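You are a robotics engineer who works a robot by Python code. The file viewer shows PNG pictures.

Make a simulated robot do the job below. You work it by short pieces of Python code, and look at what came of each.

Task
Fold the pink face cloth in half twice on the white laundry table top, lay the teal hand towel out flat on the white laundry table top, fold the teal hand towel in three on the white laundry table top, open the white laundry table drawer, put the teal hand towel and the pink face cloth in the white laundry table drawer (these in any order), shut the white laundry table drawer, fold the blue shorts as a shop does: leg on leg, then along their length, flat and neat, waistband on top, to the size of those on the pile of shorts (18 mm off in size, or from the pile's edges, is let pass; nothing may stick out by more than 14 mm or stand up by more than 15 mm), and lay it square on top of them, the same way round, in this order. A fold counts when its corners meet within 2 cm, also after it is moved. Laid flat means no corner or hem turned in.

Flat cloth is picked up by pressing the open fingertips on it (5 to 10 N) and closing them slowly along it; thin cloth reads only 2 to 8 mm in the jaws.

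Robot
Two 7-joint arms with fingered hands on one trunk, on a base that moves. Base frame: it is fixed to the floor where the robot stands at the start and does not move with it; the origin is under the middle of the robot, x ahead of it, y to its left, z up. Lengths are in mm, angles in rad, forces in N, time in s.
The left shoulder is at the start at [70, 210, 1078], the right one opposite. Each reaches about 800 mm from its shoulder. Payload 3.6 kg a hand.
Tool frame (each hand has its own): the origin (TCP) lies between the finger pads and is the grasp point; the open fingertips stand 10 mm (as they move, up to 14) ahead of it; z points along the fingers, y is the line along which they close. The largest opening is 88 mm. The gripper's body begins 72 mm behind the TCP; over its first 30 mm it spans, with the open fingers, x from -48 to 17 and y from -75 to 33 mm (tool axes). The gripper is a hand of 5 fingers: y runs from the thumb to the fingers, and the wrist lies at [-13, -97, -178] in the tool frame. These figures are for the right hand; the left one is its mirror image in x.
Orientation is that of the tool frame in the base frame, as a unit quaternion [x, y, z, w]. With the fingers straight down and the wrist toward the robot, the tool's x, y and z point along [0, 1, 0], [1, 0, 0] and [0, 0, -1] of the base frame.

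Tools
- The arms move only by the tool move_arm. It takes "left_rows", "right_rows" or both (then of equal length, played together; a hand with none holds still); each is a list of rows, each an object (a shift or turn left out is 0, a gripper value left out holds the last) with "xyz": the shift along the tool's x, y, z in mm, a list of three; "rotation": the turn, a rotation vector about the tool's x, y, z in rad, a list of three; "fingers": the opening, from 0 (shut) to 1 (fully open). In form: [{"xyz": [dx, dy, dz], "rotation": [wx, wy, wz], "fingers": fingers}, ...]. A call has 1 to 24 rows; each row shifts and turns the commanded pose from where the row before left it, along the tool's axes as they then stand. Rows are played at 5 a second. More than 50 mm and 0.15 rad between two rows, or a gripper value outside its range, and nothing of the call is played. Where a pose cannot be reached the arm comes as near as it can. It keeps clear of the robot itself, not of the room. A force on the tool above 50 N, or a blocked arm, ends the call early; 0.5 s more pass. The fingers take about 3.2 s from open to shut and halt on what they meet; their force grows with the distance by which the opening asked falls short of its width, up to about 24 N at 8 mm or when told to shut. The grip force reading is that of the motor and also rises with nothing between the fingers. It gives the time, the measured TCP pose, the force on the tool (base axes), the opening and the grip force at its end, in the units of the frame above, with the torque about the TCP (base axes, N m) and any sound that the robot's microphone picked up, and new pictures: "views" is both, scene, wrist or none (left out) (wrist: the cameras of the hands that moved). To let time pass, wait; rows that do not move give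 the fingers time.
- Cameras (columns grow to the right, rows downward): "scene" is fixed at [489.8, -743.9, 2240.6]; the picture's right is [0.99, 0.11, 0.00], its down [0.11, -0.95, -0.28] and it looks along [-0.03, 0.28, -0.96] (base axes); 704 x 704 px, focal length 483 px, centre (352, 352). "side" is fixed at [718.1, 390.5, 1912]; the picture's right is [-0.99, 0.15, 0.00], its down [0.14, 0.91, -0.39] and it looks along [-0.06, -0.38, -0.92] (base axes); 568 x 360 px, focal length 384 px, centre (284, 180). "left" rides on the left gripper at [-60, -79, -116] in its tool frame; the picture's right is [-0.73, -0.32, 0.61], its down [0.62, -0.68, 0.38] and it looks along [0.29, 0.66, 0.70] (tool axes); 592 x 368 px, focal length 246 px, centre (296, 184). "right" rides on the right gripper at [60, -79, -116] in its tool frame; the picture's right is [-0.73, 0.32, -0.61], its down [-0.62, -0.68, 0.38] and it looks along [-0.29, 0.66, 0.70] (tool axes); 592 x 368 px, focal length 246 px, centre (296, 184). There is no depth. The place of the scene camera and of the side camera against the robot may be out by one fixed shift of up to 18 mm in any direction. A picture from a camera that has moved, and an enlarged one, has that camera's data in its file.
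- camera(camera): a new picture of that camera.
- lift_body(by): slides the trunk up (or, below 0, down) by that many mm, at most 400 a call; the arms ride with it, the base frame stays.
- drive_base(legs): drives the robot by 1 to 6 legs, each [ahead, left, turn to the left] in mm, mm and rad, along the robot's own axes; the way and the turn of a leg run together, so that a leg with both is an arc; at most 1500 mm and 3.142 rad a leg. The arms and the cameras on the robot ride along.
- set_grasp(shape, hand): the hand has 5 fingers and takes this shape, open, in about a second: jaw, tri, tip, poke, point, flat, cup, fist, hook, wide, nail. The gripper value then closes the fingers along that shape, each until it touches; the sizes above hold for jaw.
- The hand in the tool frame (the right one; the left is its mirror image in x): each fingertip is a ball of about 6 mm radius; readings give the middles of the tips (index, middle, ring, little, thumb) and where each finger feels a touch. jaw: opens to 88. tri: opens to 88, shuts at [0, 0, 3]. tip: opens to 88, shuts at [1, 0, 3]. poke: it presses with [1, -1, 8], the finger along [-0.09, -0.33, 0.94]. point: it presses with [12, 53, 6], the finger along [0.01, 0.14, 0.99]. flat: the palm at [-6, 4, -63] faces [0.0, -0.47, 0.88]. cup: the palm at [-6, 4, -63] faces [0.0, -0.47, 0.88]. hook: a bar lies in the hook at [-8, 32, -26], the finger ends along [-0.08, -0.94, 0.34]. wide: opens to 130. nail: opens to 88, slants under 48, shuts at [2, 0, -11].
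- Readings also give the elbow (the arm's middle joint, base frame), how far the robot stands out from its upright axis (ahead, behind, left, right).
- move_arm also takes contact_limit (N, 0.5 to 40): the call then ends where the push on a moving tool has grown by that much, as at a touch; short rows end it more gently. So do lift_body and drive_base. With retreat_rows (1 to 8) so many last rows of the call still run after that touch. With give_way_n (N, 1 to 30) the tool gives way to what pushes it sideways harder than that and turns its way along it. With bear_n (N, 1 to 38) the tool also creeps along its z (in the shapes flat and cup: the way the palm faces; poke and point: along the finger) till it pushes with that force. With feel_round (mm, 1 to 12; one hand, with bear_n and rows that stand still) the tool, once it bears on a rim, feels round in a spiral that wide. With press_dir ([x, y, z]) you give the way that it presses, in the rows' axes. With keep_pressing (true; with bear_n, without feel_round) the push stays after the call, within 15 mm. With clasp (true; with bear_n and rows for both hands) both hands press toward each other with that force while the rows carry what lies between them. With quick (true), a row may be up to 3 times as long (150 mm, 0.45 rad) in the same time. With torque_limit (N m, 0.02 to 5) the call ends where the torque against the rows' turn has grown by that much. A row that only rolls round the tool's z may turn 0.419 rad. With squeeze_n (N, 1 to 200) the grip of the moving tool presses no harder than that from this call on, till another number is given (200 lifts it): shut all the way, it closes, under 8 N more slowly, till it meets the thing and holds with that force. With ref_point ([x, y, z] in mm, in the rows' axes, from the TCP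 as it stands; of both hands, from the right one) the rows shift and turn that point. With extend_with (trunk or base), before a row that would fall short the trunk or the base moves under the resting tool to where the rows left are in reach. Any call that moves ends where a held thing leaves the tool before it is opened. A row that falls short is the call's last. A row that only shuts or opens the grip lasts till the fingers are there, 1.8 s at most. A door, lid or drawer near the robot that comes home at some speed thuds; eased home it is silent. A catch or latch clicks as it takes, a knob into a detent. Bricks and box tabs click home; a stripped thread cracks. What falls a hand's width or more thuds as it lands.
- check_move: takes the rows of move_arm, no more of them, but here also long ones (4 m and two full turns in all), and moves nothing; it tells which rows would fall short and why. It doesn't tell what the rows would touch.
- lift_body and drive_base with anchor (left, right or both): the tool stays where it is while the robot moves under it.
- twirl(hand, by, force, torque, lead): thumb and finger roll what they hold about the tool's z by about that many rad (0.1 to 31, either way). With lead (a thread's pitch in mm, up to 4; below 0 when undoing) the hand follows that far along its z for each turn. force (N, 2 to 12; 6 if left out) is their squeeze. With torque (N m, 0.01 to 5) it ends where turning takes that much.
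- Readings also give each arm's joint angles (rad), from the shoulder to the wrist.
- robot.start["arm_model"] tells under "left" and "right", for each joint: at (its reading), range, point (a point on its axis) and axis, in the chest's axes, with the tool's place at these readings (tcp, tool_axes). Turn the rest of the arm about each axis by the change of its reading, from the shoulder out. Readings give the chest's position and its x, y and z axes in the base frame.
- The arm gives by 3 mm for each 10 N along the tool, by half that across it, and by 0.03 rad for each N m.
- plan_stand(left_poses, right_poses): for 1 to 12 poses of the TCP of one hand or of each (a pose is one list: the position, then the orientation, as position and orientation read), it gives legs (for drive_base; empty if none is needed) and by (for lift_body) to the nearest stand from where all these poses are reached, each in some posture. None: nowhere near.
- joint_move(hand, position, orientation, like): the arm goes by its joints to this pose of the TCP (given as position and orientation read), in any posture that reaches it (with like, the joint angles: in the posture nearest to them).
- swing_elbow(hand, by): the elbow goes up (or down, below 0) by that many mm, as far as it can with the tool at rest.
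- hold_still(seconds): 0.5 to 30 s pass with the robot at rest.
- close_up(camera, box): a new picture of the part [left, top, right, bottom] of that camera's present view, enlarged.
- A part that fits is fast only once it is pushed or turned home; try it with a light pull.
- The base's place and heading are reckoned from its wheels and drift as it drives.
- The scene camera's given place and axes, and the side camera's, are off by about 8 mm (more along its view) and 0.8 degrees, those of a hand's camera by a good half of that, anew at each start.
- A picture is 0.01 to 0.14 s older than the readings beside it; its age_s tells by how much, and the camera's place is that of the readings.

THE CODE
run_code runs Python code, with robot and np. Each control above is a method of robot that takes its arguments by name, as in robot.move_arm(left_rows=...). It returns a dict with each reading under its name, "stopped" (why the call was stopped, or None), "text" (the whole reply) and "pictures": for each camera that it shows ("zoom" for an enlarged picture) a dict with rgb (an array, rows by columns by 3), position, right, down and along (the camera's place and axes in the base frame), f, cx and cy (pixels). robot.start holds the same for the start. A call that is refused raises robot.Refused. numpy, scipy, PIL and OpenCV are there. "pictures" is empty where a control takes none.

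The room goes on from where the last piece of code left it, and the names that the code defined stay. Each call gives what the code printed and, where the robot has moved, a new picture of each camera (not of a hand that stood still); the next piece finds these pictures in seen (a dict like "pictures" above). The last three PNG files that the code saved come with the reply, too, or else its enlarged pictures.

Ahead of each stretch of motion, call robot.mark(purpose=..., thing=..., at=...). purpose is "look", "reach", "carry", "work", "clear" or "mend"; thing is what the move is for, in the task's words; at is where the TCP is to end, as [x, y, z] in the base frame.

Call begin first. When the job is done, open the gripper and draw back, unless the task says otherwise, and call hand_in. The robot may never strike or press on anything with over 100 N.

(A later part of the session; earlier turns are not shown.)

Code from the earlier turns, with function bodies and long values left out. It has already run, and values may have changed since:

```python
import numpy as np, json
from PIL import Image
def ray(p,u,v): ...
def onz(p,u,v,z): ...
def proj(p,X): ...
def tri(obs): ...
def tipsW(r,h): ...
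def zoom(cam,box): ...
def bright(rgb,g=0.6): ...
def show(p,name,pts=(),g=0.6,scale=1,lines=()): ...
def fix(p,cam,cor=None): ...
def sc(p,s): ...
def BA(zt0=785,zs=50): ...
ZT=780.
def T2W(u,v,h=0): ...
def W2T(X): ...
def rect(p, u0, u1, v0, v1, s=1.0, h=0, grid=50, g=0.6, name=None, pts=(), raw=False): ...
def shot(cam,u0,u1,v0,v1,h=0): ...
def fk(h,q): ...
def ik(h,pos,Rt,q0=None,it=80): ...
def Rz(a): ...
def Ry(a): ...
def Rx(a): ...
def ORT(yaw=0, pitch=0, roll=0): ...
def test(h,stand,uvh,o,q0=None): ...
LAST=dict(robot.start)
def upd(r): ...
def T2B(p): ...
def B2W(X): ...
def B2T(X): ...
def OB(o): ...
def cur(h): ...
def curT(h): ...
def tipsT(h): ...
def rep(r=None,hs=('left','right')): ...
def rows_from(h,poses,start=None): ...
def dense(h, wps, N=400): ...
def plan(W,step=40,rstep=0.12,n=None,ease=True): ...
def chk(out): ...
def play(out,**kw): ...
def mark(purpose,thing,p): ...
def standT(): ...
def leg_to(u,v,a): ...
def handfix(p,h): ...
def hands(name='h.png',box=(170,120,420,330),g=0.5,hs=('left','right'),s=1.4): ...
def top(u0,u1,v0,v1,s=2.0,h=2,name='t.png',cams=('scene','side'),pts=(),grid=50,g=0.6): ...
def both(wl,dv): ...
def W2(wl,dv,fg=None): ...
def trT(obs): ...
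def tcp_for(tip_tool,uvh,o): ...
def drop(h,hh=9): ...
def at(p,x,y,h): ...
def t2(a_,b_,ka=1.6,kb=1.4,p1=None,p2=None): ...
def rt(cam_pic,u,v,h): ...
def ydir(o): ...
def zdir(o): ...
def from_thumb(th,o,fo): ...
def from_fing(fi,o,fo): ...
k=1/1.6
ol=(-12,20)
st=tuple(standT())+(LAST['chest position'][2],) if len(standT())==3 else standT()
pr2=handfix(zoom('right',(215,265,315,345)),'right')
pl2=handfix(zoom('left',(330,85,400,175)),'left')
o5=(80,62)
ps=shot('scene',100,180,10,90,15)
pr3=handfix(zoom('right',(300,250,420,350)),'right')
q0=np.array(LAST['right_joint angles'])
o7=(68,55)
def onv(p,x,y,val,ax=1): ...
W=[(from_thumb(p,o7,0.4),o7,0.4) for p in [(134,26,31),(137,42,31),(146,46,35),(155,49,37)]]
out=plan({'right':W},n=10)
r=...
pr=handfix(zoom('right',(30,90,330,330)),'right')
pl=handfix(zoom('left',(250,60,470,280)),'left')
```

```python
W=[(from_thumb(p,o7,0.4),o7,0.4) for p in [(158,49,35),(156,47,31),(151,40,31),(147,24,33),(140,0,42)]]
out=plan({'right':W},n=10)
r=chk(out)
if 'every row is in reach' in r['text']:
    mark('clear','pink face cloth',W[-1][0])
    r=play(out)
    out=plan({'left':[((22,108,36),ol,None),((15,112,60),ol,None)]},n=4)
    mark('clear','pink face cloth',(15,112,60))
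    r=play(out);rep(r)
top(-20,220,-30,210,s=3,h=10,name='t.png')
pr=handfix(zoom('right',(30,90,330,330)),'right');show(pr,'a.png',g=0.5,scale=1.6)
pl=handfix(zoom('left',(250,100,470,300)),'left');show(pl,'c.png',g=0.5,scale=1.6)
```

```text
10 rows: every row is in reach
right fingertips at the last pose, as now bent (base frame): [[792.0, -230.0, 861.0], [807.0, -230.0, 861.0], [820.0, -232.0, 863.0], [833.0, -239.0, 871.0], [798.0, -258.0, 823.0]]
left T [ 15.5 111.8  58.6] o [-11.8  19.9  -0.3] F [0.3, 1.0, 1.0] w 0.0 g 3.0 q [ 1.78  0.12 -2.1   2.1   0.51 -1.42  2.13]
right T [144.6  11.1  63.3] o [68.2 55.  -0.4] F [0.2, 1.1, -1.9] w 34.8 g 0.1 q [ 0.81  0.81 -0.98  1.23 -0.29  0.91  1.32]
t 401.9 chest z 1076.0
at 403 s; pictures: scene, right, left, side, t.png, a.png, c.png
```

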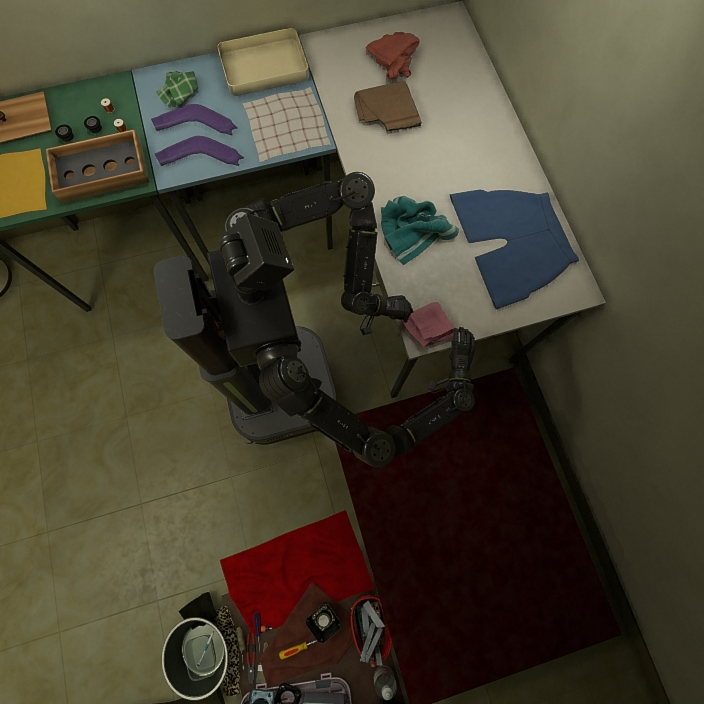

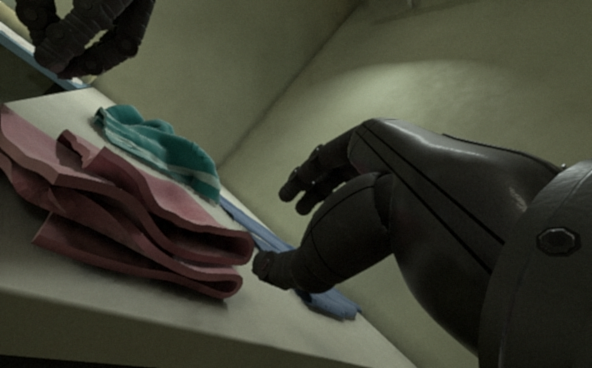

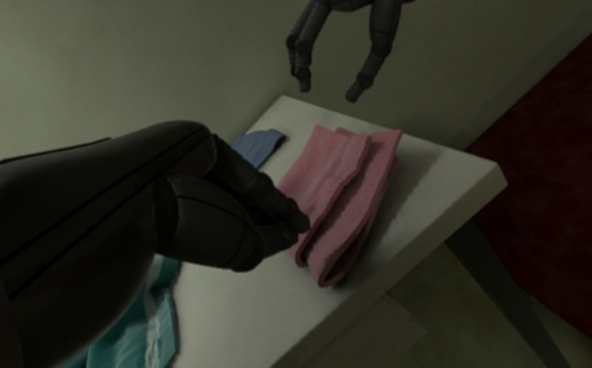

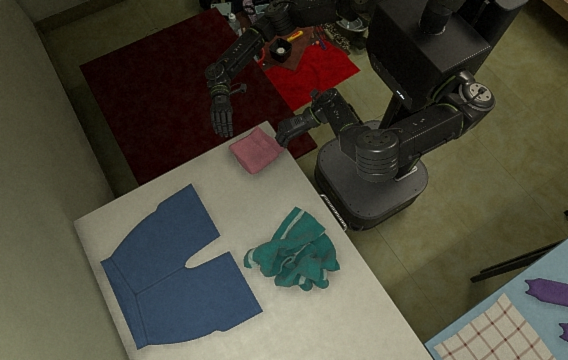

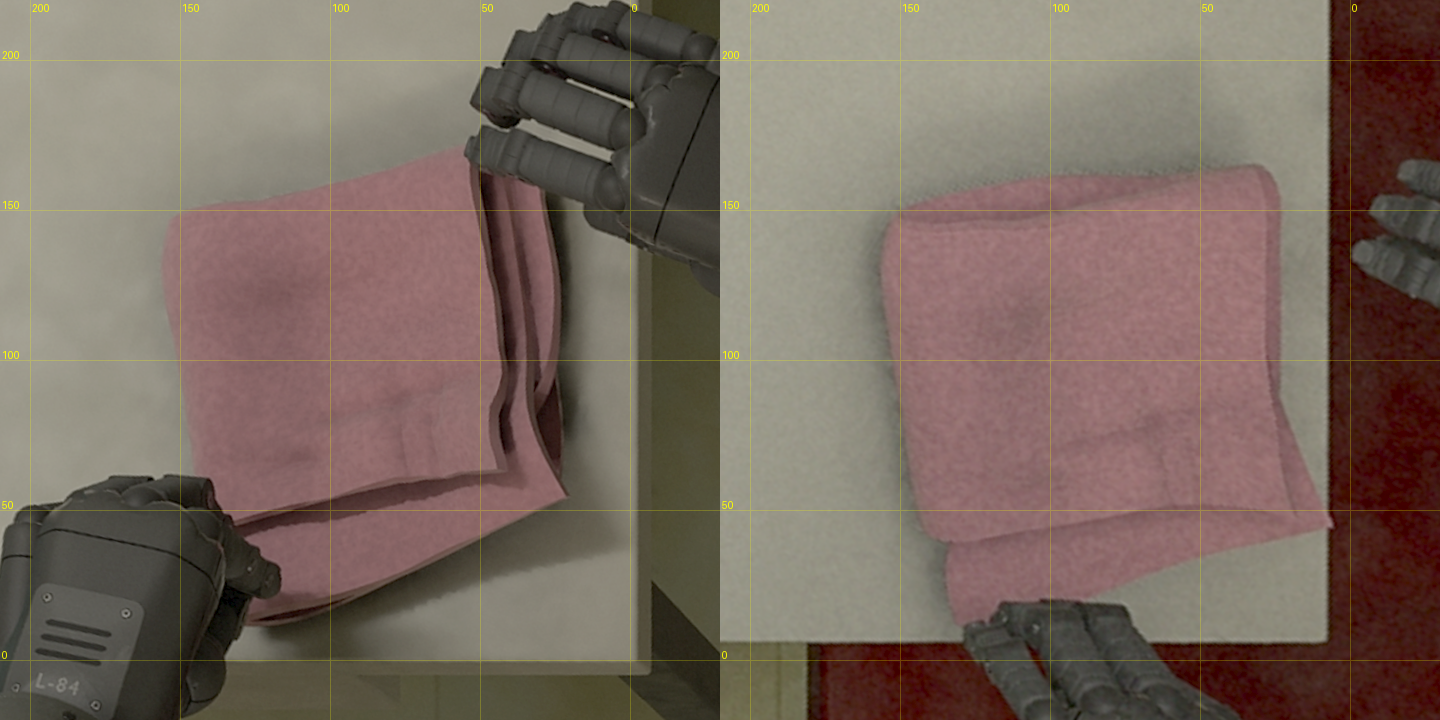

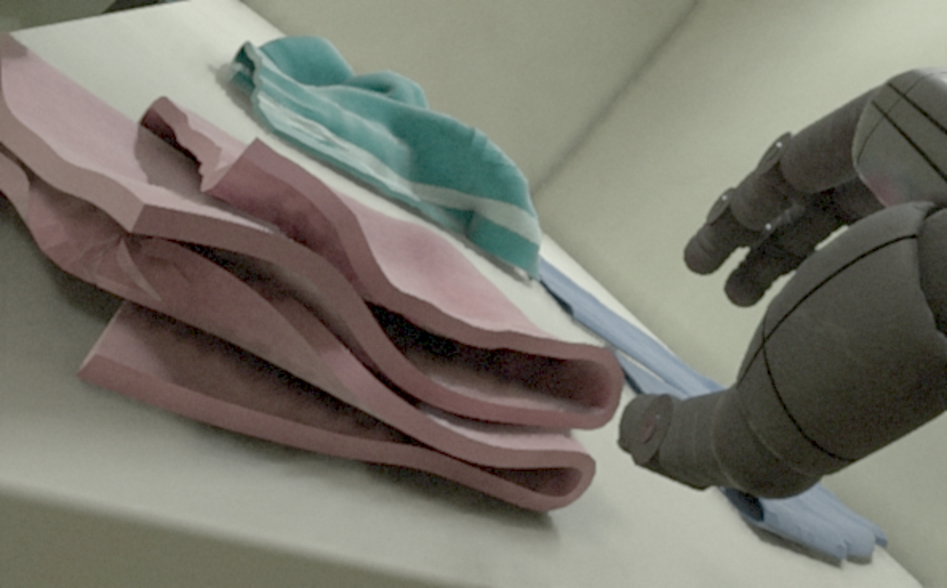

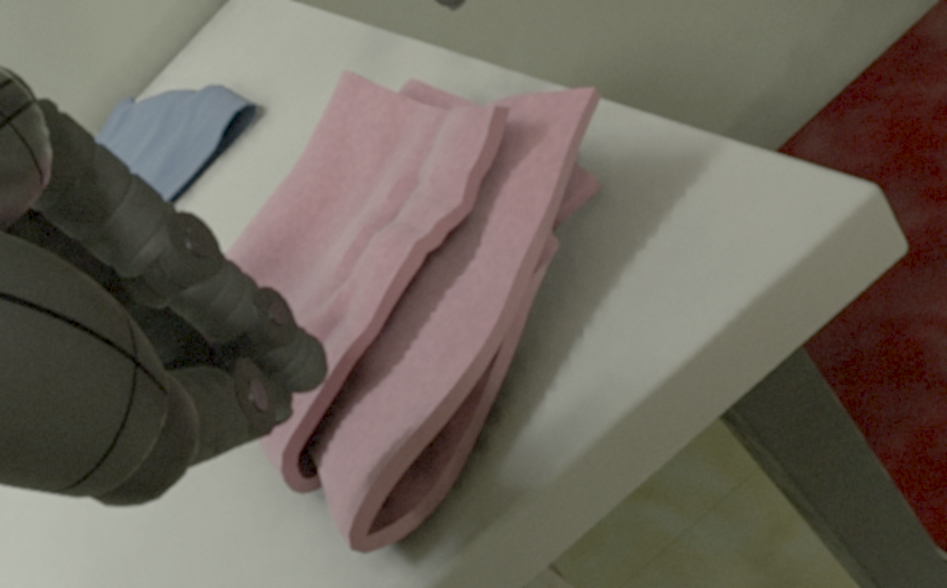

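```python
BL=trT([(pr,250*k,150*k),(pl,503*k,108*k)]);TL=trT([(pr,138*k,218*k),(pl,595*k,93*k)]);BR=trT([(pr,87*k,367*k),(pl,596*k,182*k)])
print(BL,TL,BR)
print('C tip',trT([(pr,160*k,300*k),(pr2,578/1.8,428/1.8)]))
ps=shot('scene',20,110,0,80,15);show(ps,'b.png',scale=1.2)
pr2n=handfix(zoom('right',(20,150,140,260)),'right');show(pr2n,'a.png',g=0.45,scale=1.6)
```

```text
(array([55.9, 34.8, 42.4]), [0.0, 0.0]) (array([50.5, 17.3, 30.3]), [0.5, 0.5]) (array([59.6, 26.6,  3.3]), [0.6, 0.6])
C tip (array([61.2, 33.3, 13.9]), [0.1, 0.1])
at 406 s; pictures: b.png, a.png
```

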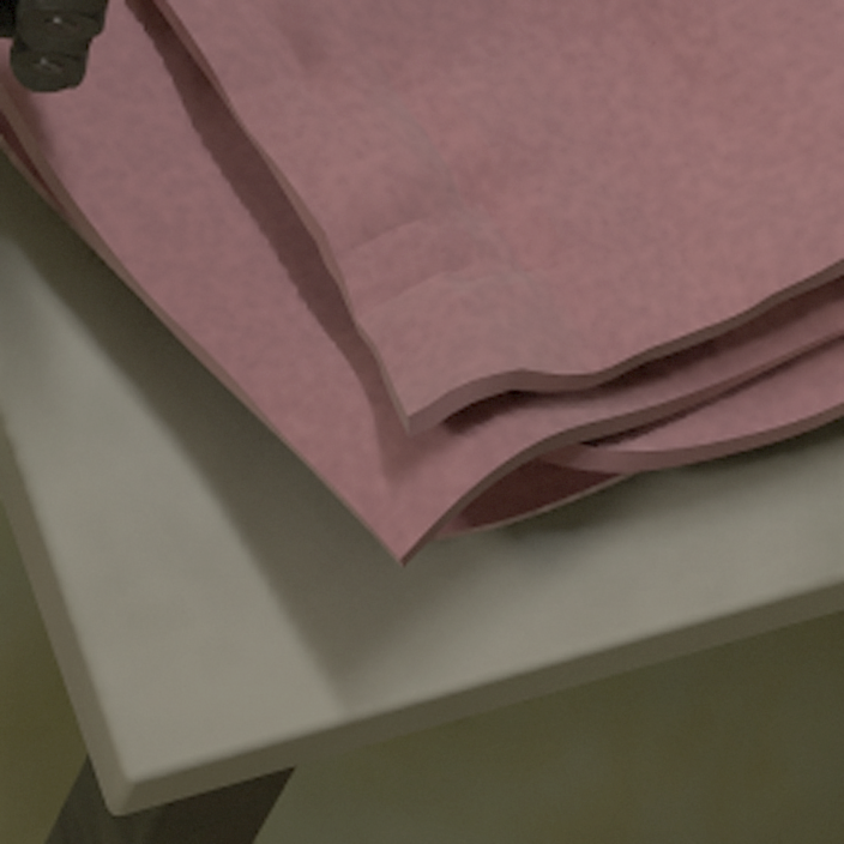

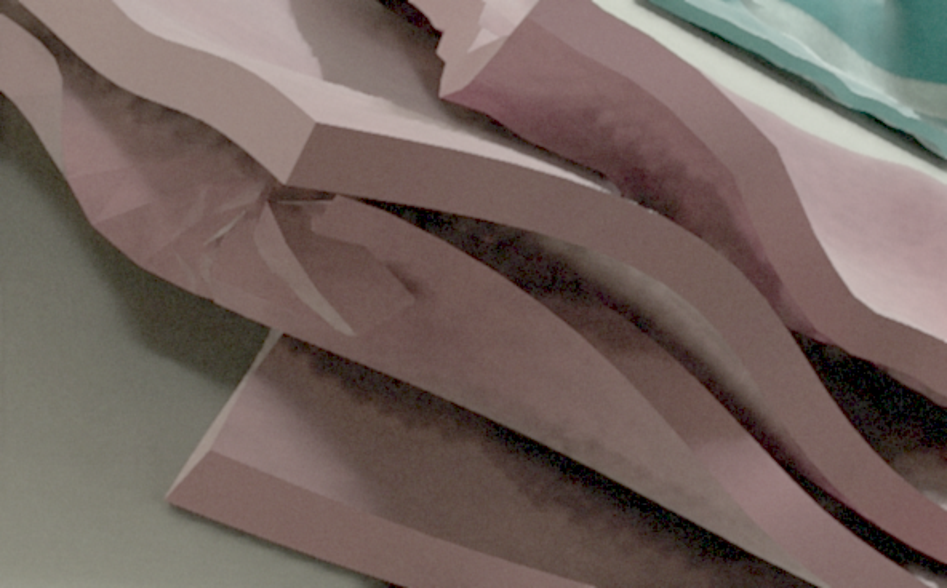

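```python
def enh(p,name,box=None,scale=1.0):
    a_=p['rgb'].astype(float).mean(2)
    if box: a_=a_[box[1]:box[3],box[0]:box[2]]
    import cv2
    a_=cv2.GaussianBlur(a_,(0,0),1.2)
    lo,hi=np.percentile(a_,[3,90]);a_=np.clip((a_-lo)/(hi-lo),0,1)*255
    Image.fromarray(a_.astype(np.uint8)).resize((int(a_.shape[1]*scale),int(a_.shape[0]*scale)),Image.BICUBIC).save(name)
zs=[handfix(zoom('right',(5,170,105,232)),'right') for i in range(8)]
pz=dict(zs[0]);pz['rgb']=np.mean([z['rgb'].astype(float) for z in zs],0)
enh(pz,'a.png',box=(60,40,420,330),scale=3)
enh(pr2,'b.png',box=(100,70,400,290),scale=3.5)
enh(pl2,'c.png',box=(170,120,370,320),scale=4)
```

```text
at 406 s; pictures: a.png, b.png, c.png
```

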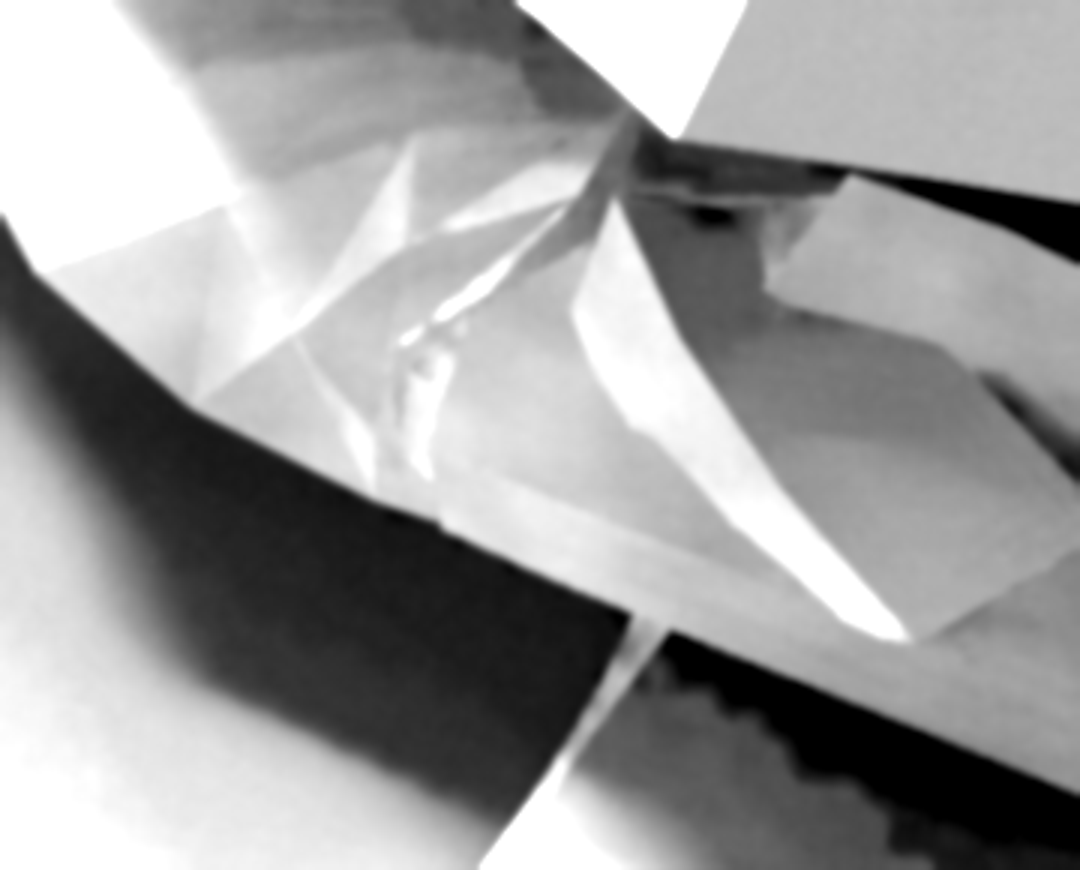

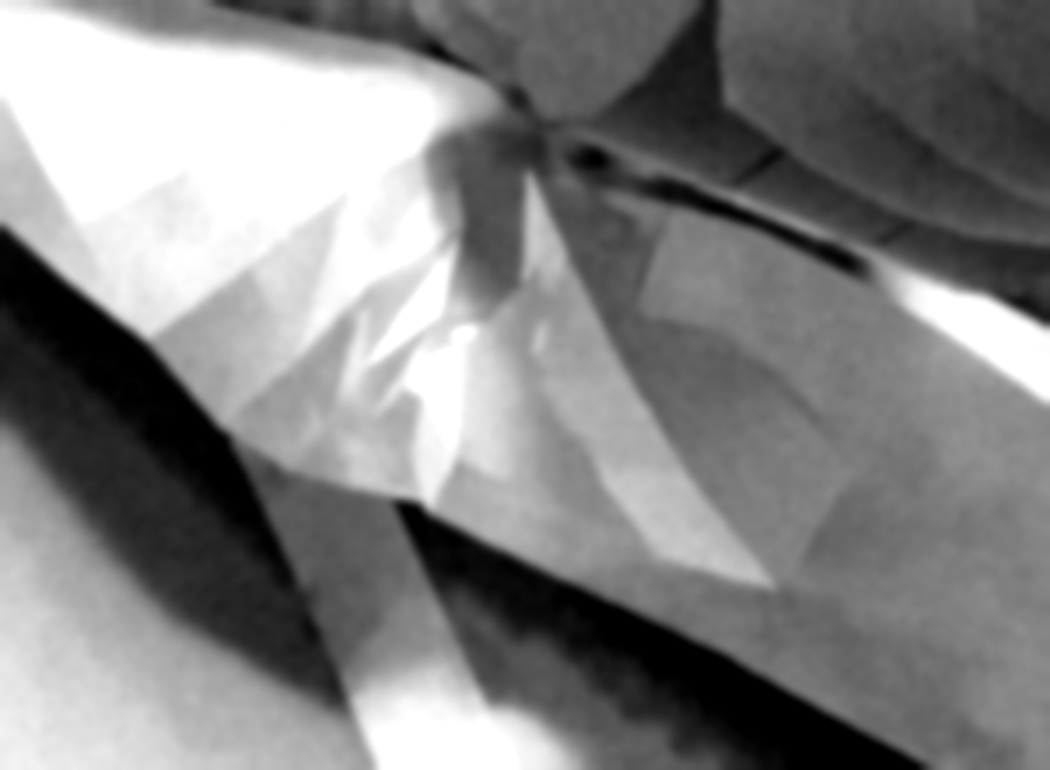

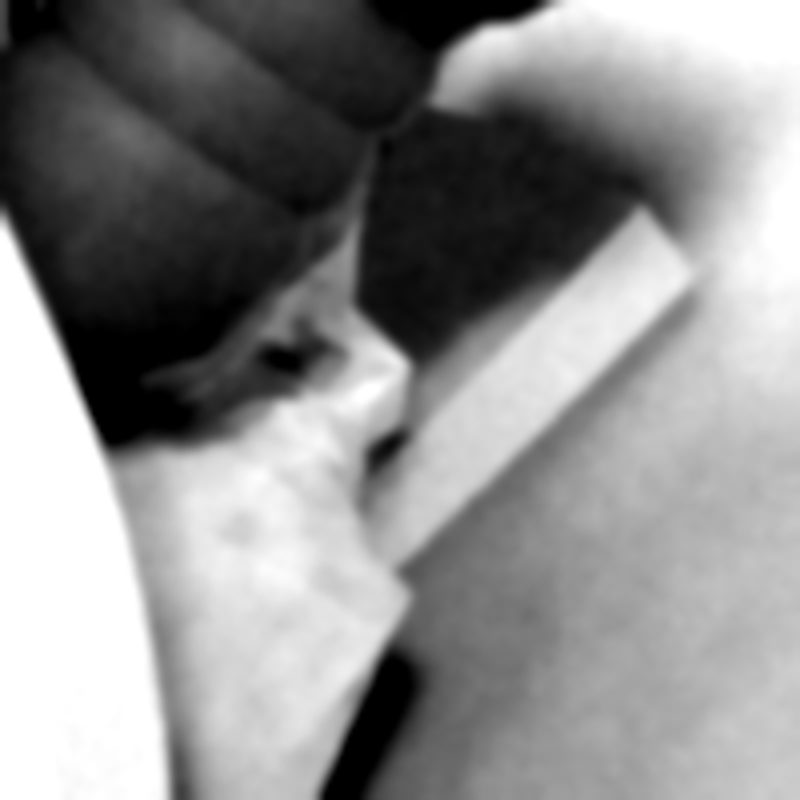

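```python
mark('mend','pink face cloth',(144,11,63))
r=upd(robot.set_grasp(shape='flat',hand='right'));print(r['text'][:1500])
pc_,oc_=curT('right');Rm=ORT(*oc_)
tt=(tipsT('right')-pc_)@Rm;print(tt.round(1))
nrm=np.array([0,-0.47,0.88]);print((tt-[-6,4,-63])@nrm)
show(handfix(robot.camera(camera='right')['pictures']['right'],'right'),'a.png',g=0.5,scale=1.5)
```

```text
time: 406.7
left_position: [639.8, -202.9, 838.4]
left_orientation: [0.627, 0.76, 0.132, 0.112]
left_force: [0.4, 1.2, 0.9]
left_ft_torque: [-0.1, 0.16, -0.13]
left_gripper_width: 0.0
left_grasp_force: 3.3
left_shape: jaw
left_fingertips: [[-7.0, 2.4, 3.8], [10.4, 3.0, 3.0], [23.7, 3.0, 0.7], [36.3, 4.3, -9.7], [2.0, -0.9, -0.1]]
left_joint angles: [1.78, 0.117, -2.105, 2.098, 0.51, -1.417, 2.126]
left_elbow: [454.0, 30.0, 1126.0]
right_position: [797.8, -245.9, 843.4]
right_orientation: [-0.005, 0.887, 0.462, -0.001]
right_force: [0.0, 1.3, -1.6]
right_ft_torque: [0.18, 0.0, 0.05]
right_gripper_width: 80.7
right_grasp_force: 0.0
right_shape: flat
right_fingertips: [[8.4, 78.1, -18.0], [-8.7, 83.2, -9.4], [-27.4, 77.2, -15.8], [-45.3, 59.5, -26.2], [39.7, 44.2, -38.3]]
right_joint angles: [0.808, 0.808, -0.977, 1.234, -0.293, 0.909, 1.325]
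right_elbow: [574.0, -609.0, 930.0]
trunk travel left (down, up): [-612.0, 328.0]
robot x, y, heading: [188.3, -313.8, 0.384]
stands out: [640.0, 270.0, 300.0, 490.0]
chest position: [193.0, -314.8, 1076.1]
chest axes: [[0.9282, 0.3721, -0.003], [-0.3721, 0.9282, 0.0012], [0.0032, 0.0, 1.0]]
stops so far: 1
[[  8.4  78.1 -18. ]
 [ -8.7  83.2  -9.4]
 [-27.4  77.2 -15.8]
 [-45.3  59.5 -26.2]
 [ 39.7  44.2 -38.3]]
[4.773 9.944 7.132 6.299 2.842]
at 407 s; pictures: scene, right, side, a.png
```

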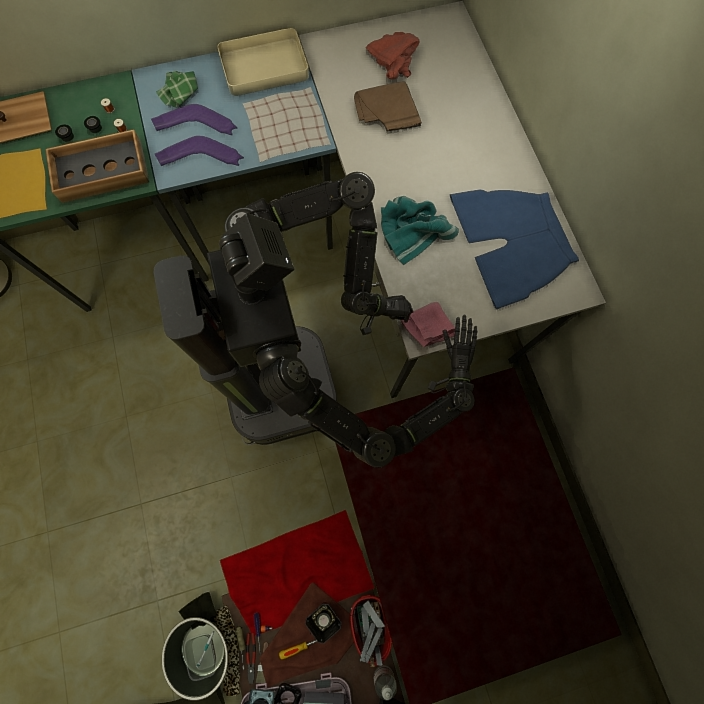

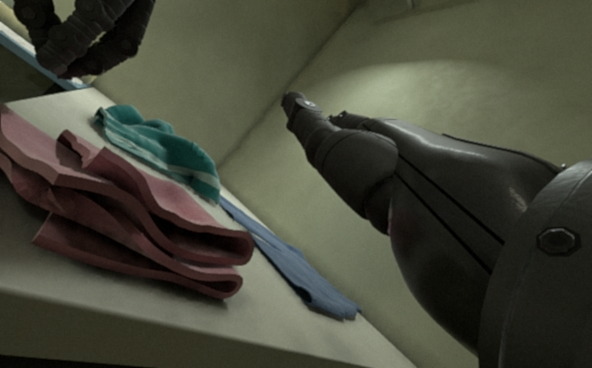

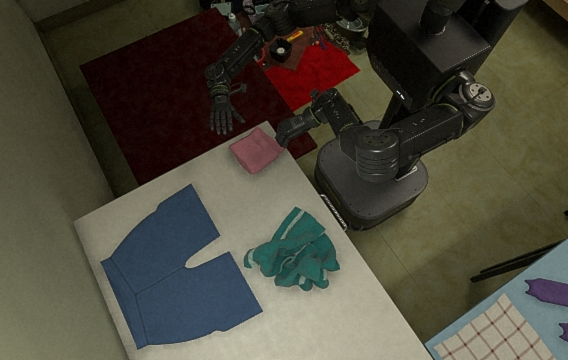

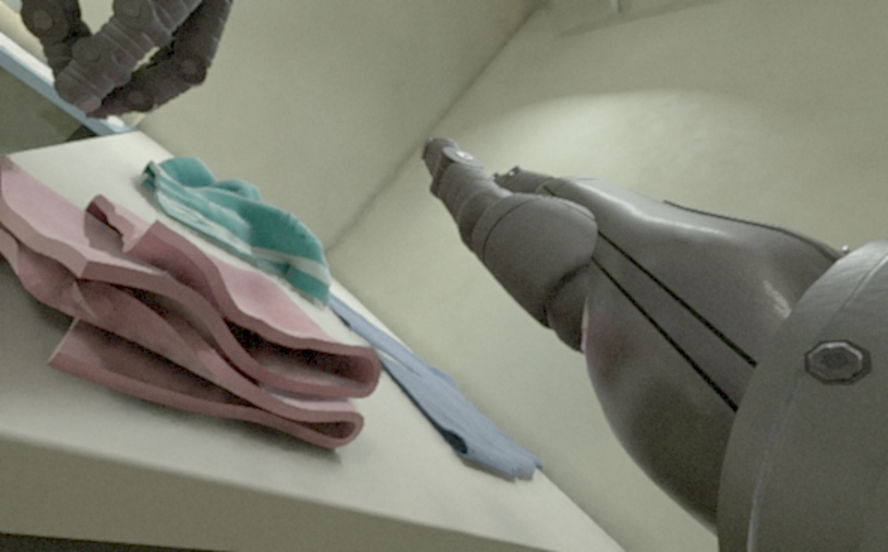

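```python
of=(72,30)
def from_pt(pt,o,loc): return np.array(pt,float)-ORT(*o)@np.array(loc,float)
mt=(-8.7,83.2,-9.4)
W=[(from_pt((120,80,95),(70,42),mt),(70,42),None),(from_pt((82,80,66),of,mt),of,None),(from_pt((82,80,30),of,mt),of,None)]
out=plan({'right':W},step=25,rstep=.1)
r=chk(out)
if 'every row is in reach' in r['text']:
    mark('work','pink face cloth',W[-1][0])
    r=play(out);rep(r)
    r=upd(robot.move_arm(right_rows=[{}]*14,bear_n=14));rep(r)
print(tipsT('right'))
top(-20,220,-30,210,s=3,h=10,name='t.png')
pr=handfix(zoom('right',(170,100,420,300)),'right');show(pr,'a.png',g=0.5,scale=1.6)
pl=handfix(zoom('left',(250,100,470,300)),'left');show(pl,'c.png',g=0.5,scale=1.6)
```

```text
9 rows: every row is in reach
right fingertips at the last pose, as now bent (base frame): [[696.0, -217.0, 815.0], [713.0, -207.0, 811.0], [732.0, -213.0, 813.0], [752.0, -233.0, 814.0], [669.0, -259.0, 816.0]]
left T [ 15.5 111.8  58.4] o [-11.8  19.9  -0.3] F [0.2, 1.2, 0.9] w 0.0 g 3.1 q [ 1.78  0.12 -2.1   2.1   0.51 -1.42  2.13]
right T [ 51.8  18.1 -19.2] o [72.2 30.1  0.2] F [0.2, 0.7, -0.5] w 80.7 g 0.0 q [ 0.88  1.03 -1.3   1.62 -0.63  0.64  1.59]
t 409.0 chest z 1076.1
left T [ 14.8 112.   58.7] o [-11.8  19.9  -0.3] F [0.1, 0.6, 1.0] w 0.0 g 3.1 q [ 1.78  0.12 -2.1   2.09  0.51 -1.41  2.13]
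right T [ 52.9  19.3 -42.4] o [72.5 31.2 -0.5] F [-0.5, 1.3, 13.3] w 0.0 g 0.1 q [ 0.81  0.98 -1.26  1.55 -0.59  0.65  1.49]
t 412.5 chest z 1076.1
[[ 60.504  79.005  18.069]
 [ 82.482  81.044  17.272]
 [ 96.516  67.475  16.613]
 [107.87   43.285  17.402]
 [ 26.576  48.432  15.482]]
at 413 s; pictures: scene, right, side, t.png, a.png, c.png
```

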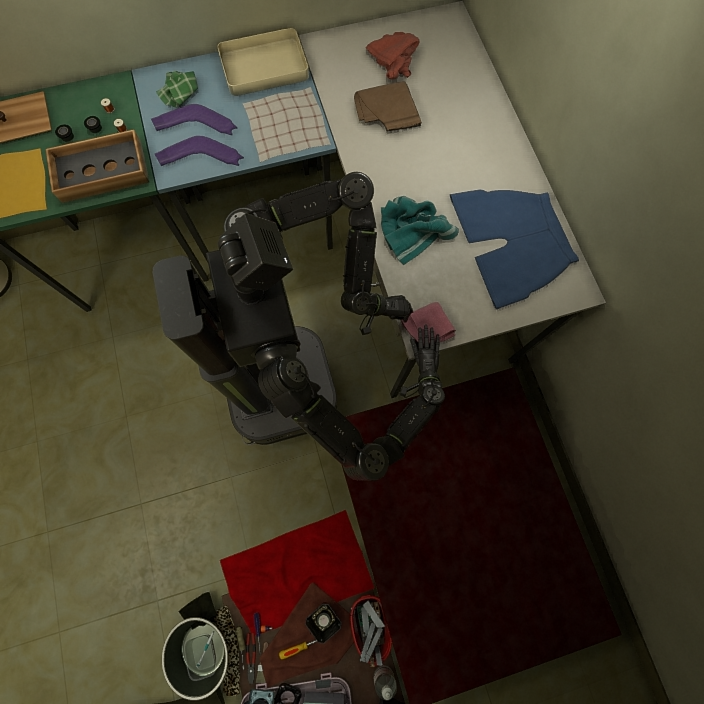

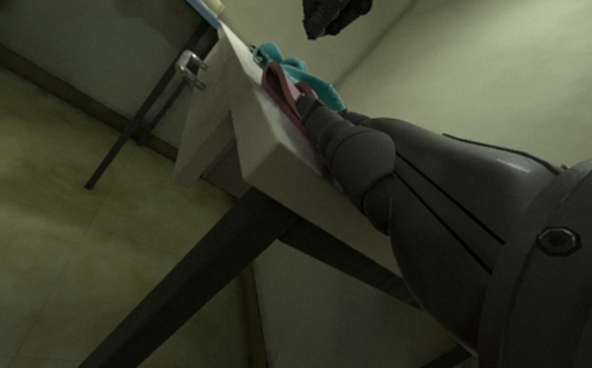

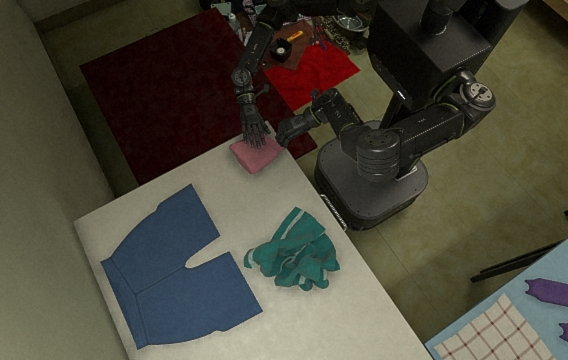

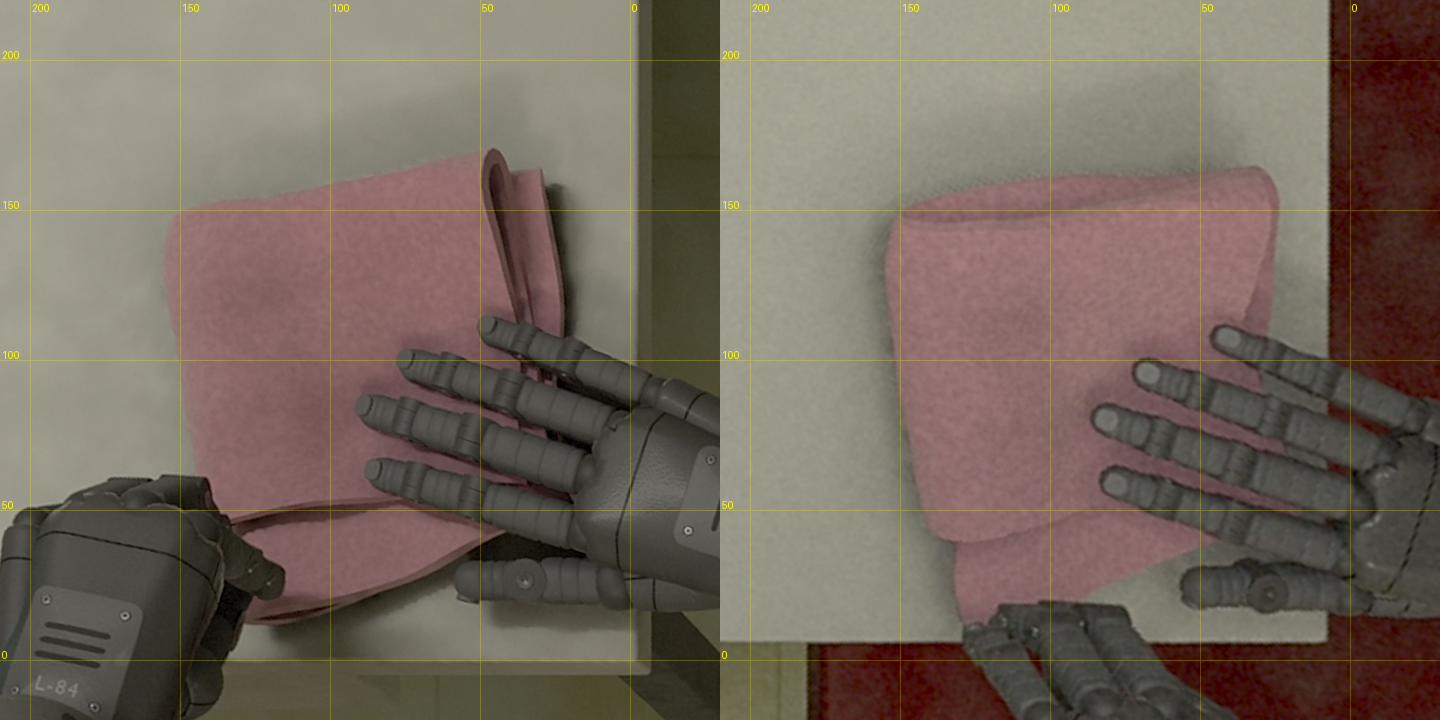

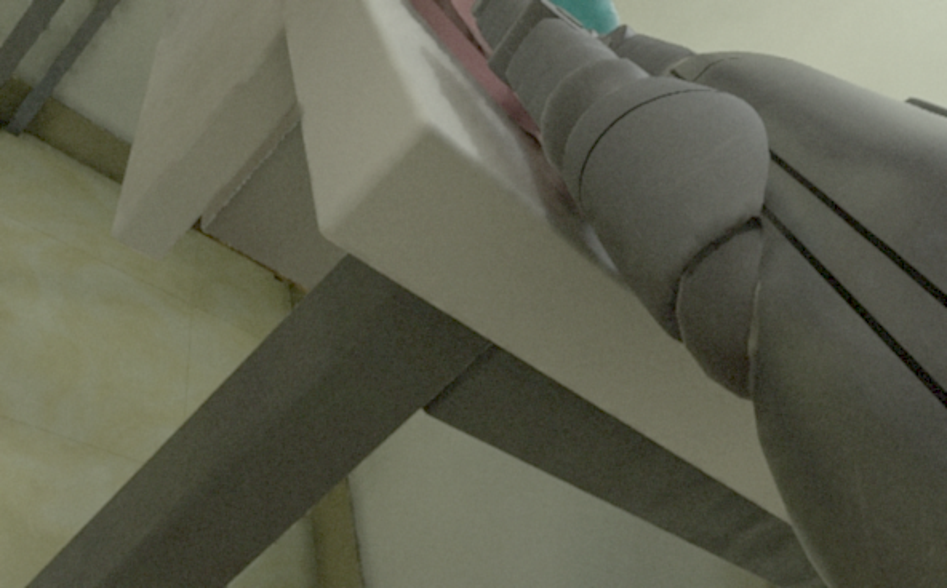

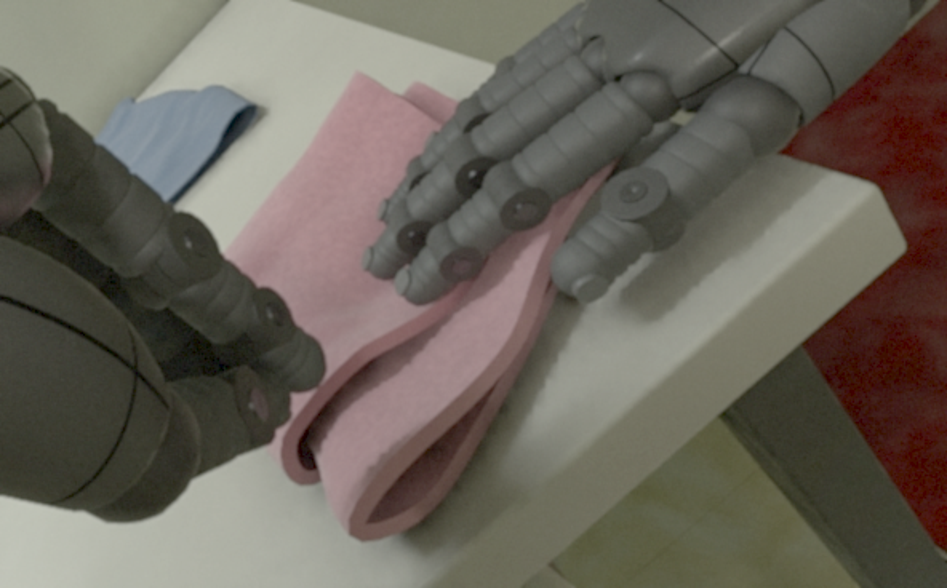

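```python
p_,o_=curT('right')
W=[(p_+[0,0,25],of,None),(p_+[0,-3,55],of,None),(p_+[25,-25,85],(70,36),None)]
out=plan({'right':W},step=22)
r=chk(out)
if 'every row is in reach' in r['text']:
    mark('clear','pink face cloth',W[-1][0])
    r=play(out);rep(r)
top(-20,220,-30,210,s=3,h=10,name='t.png')
pr=handfix(zoom('right',(130,130,370,330)),'right');show(pr,'a.png',g=0.5,scale=1.6)
pl=handfix(zoom('left',(250,100,470,300)),'left');show(pl,'c.png',g=0.5,scale=1.6)
```

```text
7 rows: every row is in reach
right fingertips at the last pose, as now bent (base frame): [[731.0, -231.0, 879.0], [750.0, -221.0, 880.0], [768.0, -228.0, 879.0], [788.0, -248.0, 877.0], [709.0, -271.0, 875.0]]
left T [ 15.5 111.8  58.5] o [-11.8  19.9  -0.3] F [-0.1, 1.1, 0.8] w 0.0 g 2.8 q [ 1.78  0.12 -2.1   2.1   0.51 -1.42  2.13]
right T [78.7 -4.8 36.2] o [69.8 34.7  0.6] F [-0.2, 0.9, -0.8] w 80.7 g 0.0 q [ 0.93  1.06 -1.23  1.58 -0.54  0.72  1.61]
t 414.5 chest z 1076.0
at 415 s; pictures: scene, right, side, t.png, a.png, c.png
```

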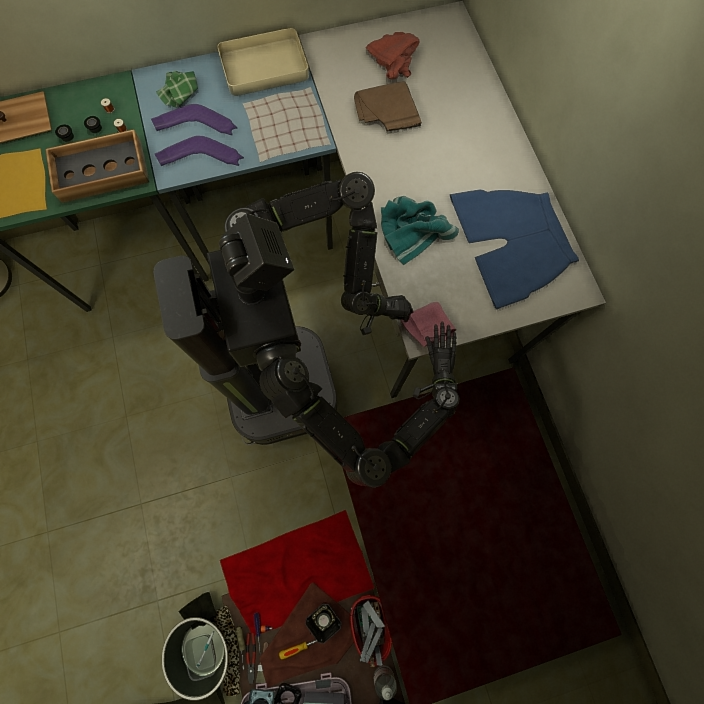

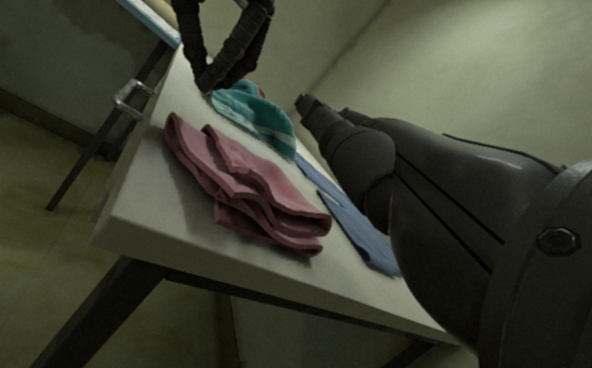

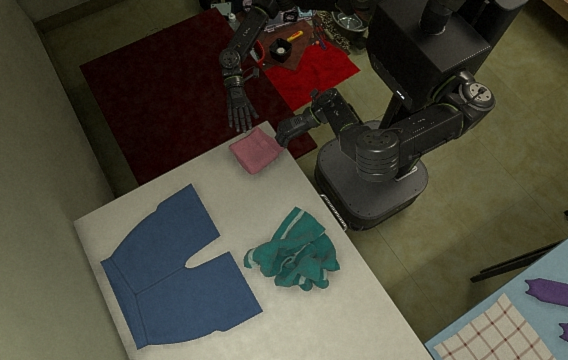

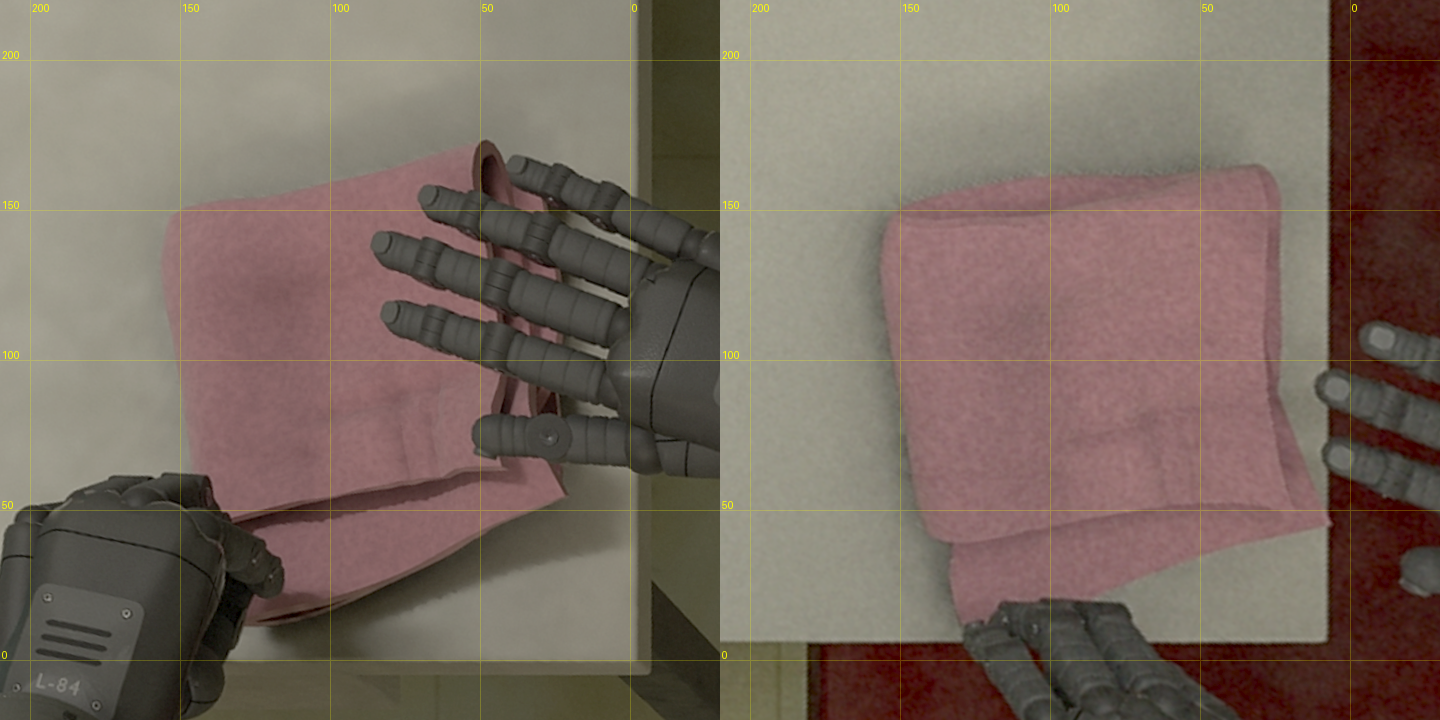

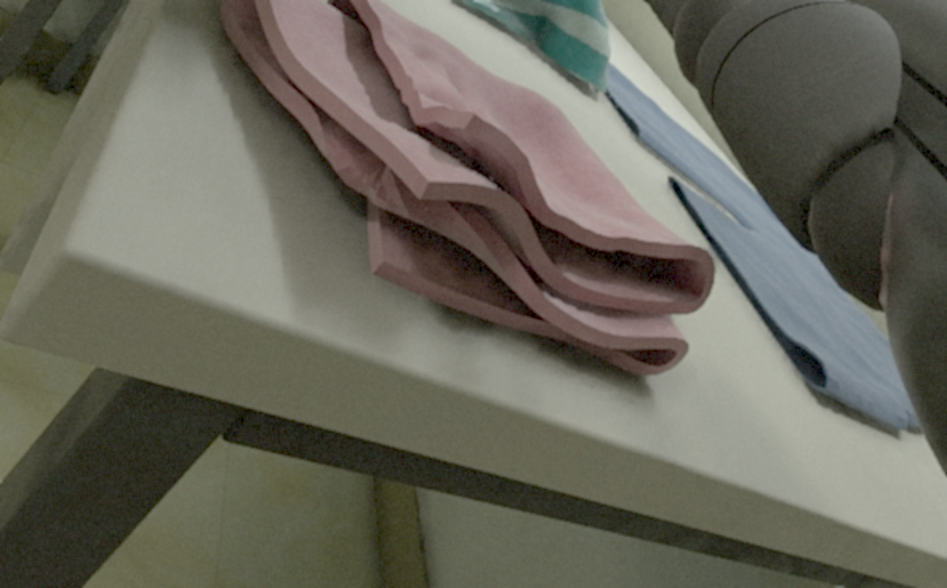

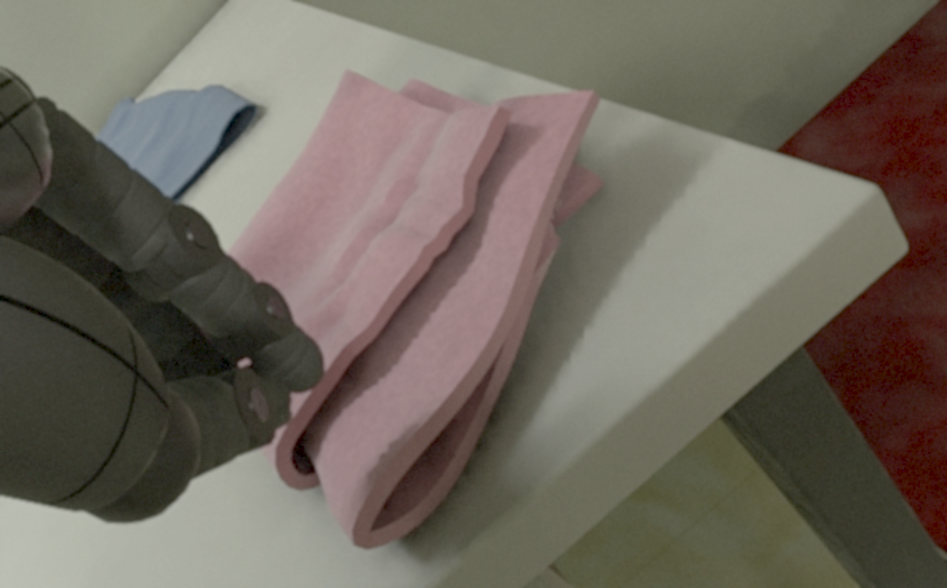

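```python
print(robot.start['arm_model']['left']['range'])
q0=np.array(LAST['left_joint angles'])
for o in [(-20,45),(-35,45),(-45,45),(-45,55),(-60,45)]:
    print(test('left',st,(55,30,35),o,q0))
for p,o in [((50,140,130),(-30,30)),((40,250,50),(-10,30)),((30,255,40),(0,35)),((30,255,40),(-20,35))]:
    print(test('left',st,p,o,q0))
```

```text
[[-1.15192, 2.96706], [-0.40143, 2.56563], [-2.56563, 2.56563], [0.03491, 2.51327], [-2.86234, 2.86234], [-1.41372, 1.41372], [-3.00197, 3.00197]]
l (55, 30, 35) (-20, 45) err 0 0.00 margin 0.41 q [ 0.4   0.01 -1.08  1.73 -0.75 -0.95  1.05] elbow [-241.  368.   24.]
l (55, 30, 35) (-35, 45) err 0 0.00 margin 0.62 q [ 0.64  0.22 -1.26  1.78 -0.49 -0.79  1.17] elbow [-183.  430.   62.]
l (55, 30, 35) (-45, 45) err 0 0.00 margin 0.71 q [ 0.77  0.31 -1.34  1.76 -0.39 -0.6   1.22] elbow [-159.  456.   90.]
l (55, 30, 35) (-45, 55) err 0 0.00 margin 0.69 q [ 0.61  0.29 -1.24  1.71 -0.83 -0.45  1.47] elbow [-192.  451.   59.]
l (55, 30, 35) (-60, 45) err 0 0.00 margin 0.78 q [ 0.94  0.38 -1.46  1.68 -0.32 -0.26  1.33] elbow [-132.  477.  130.]
l (50, 140, 130) (-30, 30) err 0 0.00 margin 0.26 q [ 1.29  0.57 -1.52  2.18  0.22 -1.16  1.32] elbow [-108.  530.  228.]
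l (40, 250, 50) (-10, 30) err 0 0.00 margin 0.13 q [ 0.48  0.63 -0.97  2.28 -0.2  -1.29  1.04] elbow [-236.  553.   76.]
l (30, 255, 40) (0, 35) err 0 0.00 margin 0.25 q [-0.06  0.11 -0.54  2.26 -0.58 -1.06  0.57] elbow [-367.  412.   -6.]
l (30, 255, 40) (-20, 35) err 0 0.00 margin 0.22 q [ 0.55  0.84 -1.13  2.29 -0.27 -1.01  1.22] elbow [-242.  601.  116.]
at 415 s; pictures: none, as the robot has not moved
```

```python
mark('mend','pink face cloth',curT('left')[0])
r=upd(robot.set_grasp(shape='tip',hand='left'));print(r['left_fingertips'],r['left_gripper_width'])
r=upd(robot.set_grasp(shape='tip',hand='right'));print(r['right_fingertips'],r['right_gripper_width'])
print(tipsT('left'));print(tipsT('right'))
hands('h.png',box=(150,60,450,330),s=1.2)
```

```text
[[-0.6, 45.5, 2.7], [7.6, -3.4, -37.3], [20.6, -5.9, -44.9], [29.3, -7.5, -49.2], [2.9, -48.4, 0.9]] 78.9
[[0.3, 50.3, 0.8], [-8.1, -2.4, -35.2], [-21.8, -6.1, -42.0], [-32.0, -6.8, -47.6], [8.1, -43.8, 3.5]] 77.1
[[ 60.995 102.503  73.34 ]
 [  1.015 122.755  94.125]
 [ -1.461 136.177  99.846]
 [ -2.252 146.071 104.315]
 [-30.989 121.754  40.331]]
[[ 92.745  34.621  64.084]
 [ 78.988 -28.263  63.595]
 [ 89.559 -39.426  66.952]
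 [ 97.912 -46.44   71.063]
 [ 59.199 -33.88    8.359]]
at 417 s; pictures: scene, right, left, side, h.png
```

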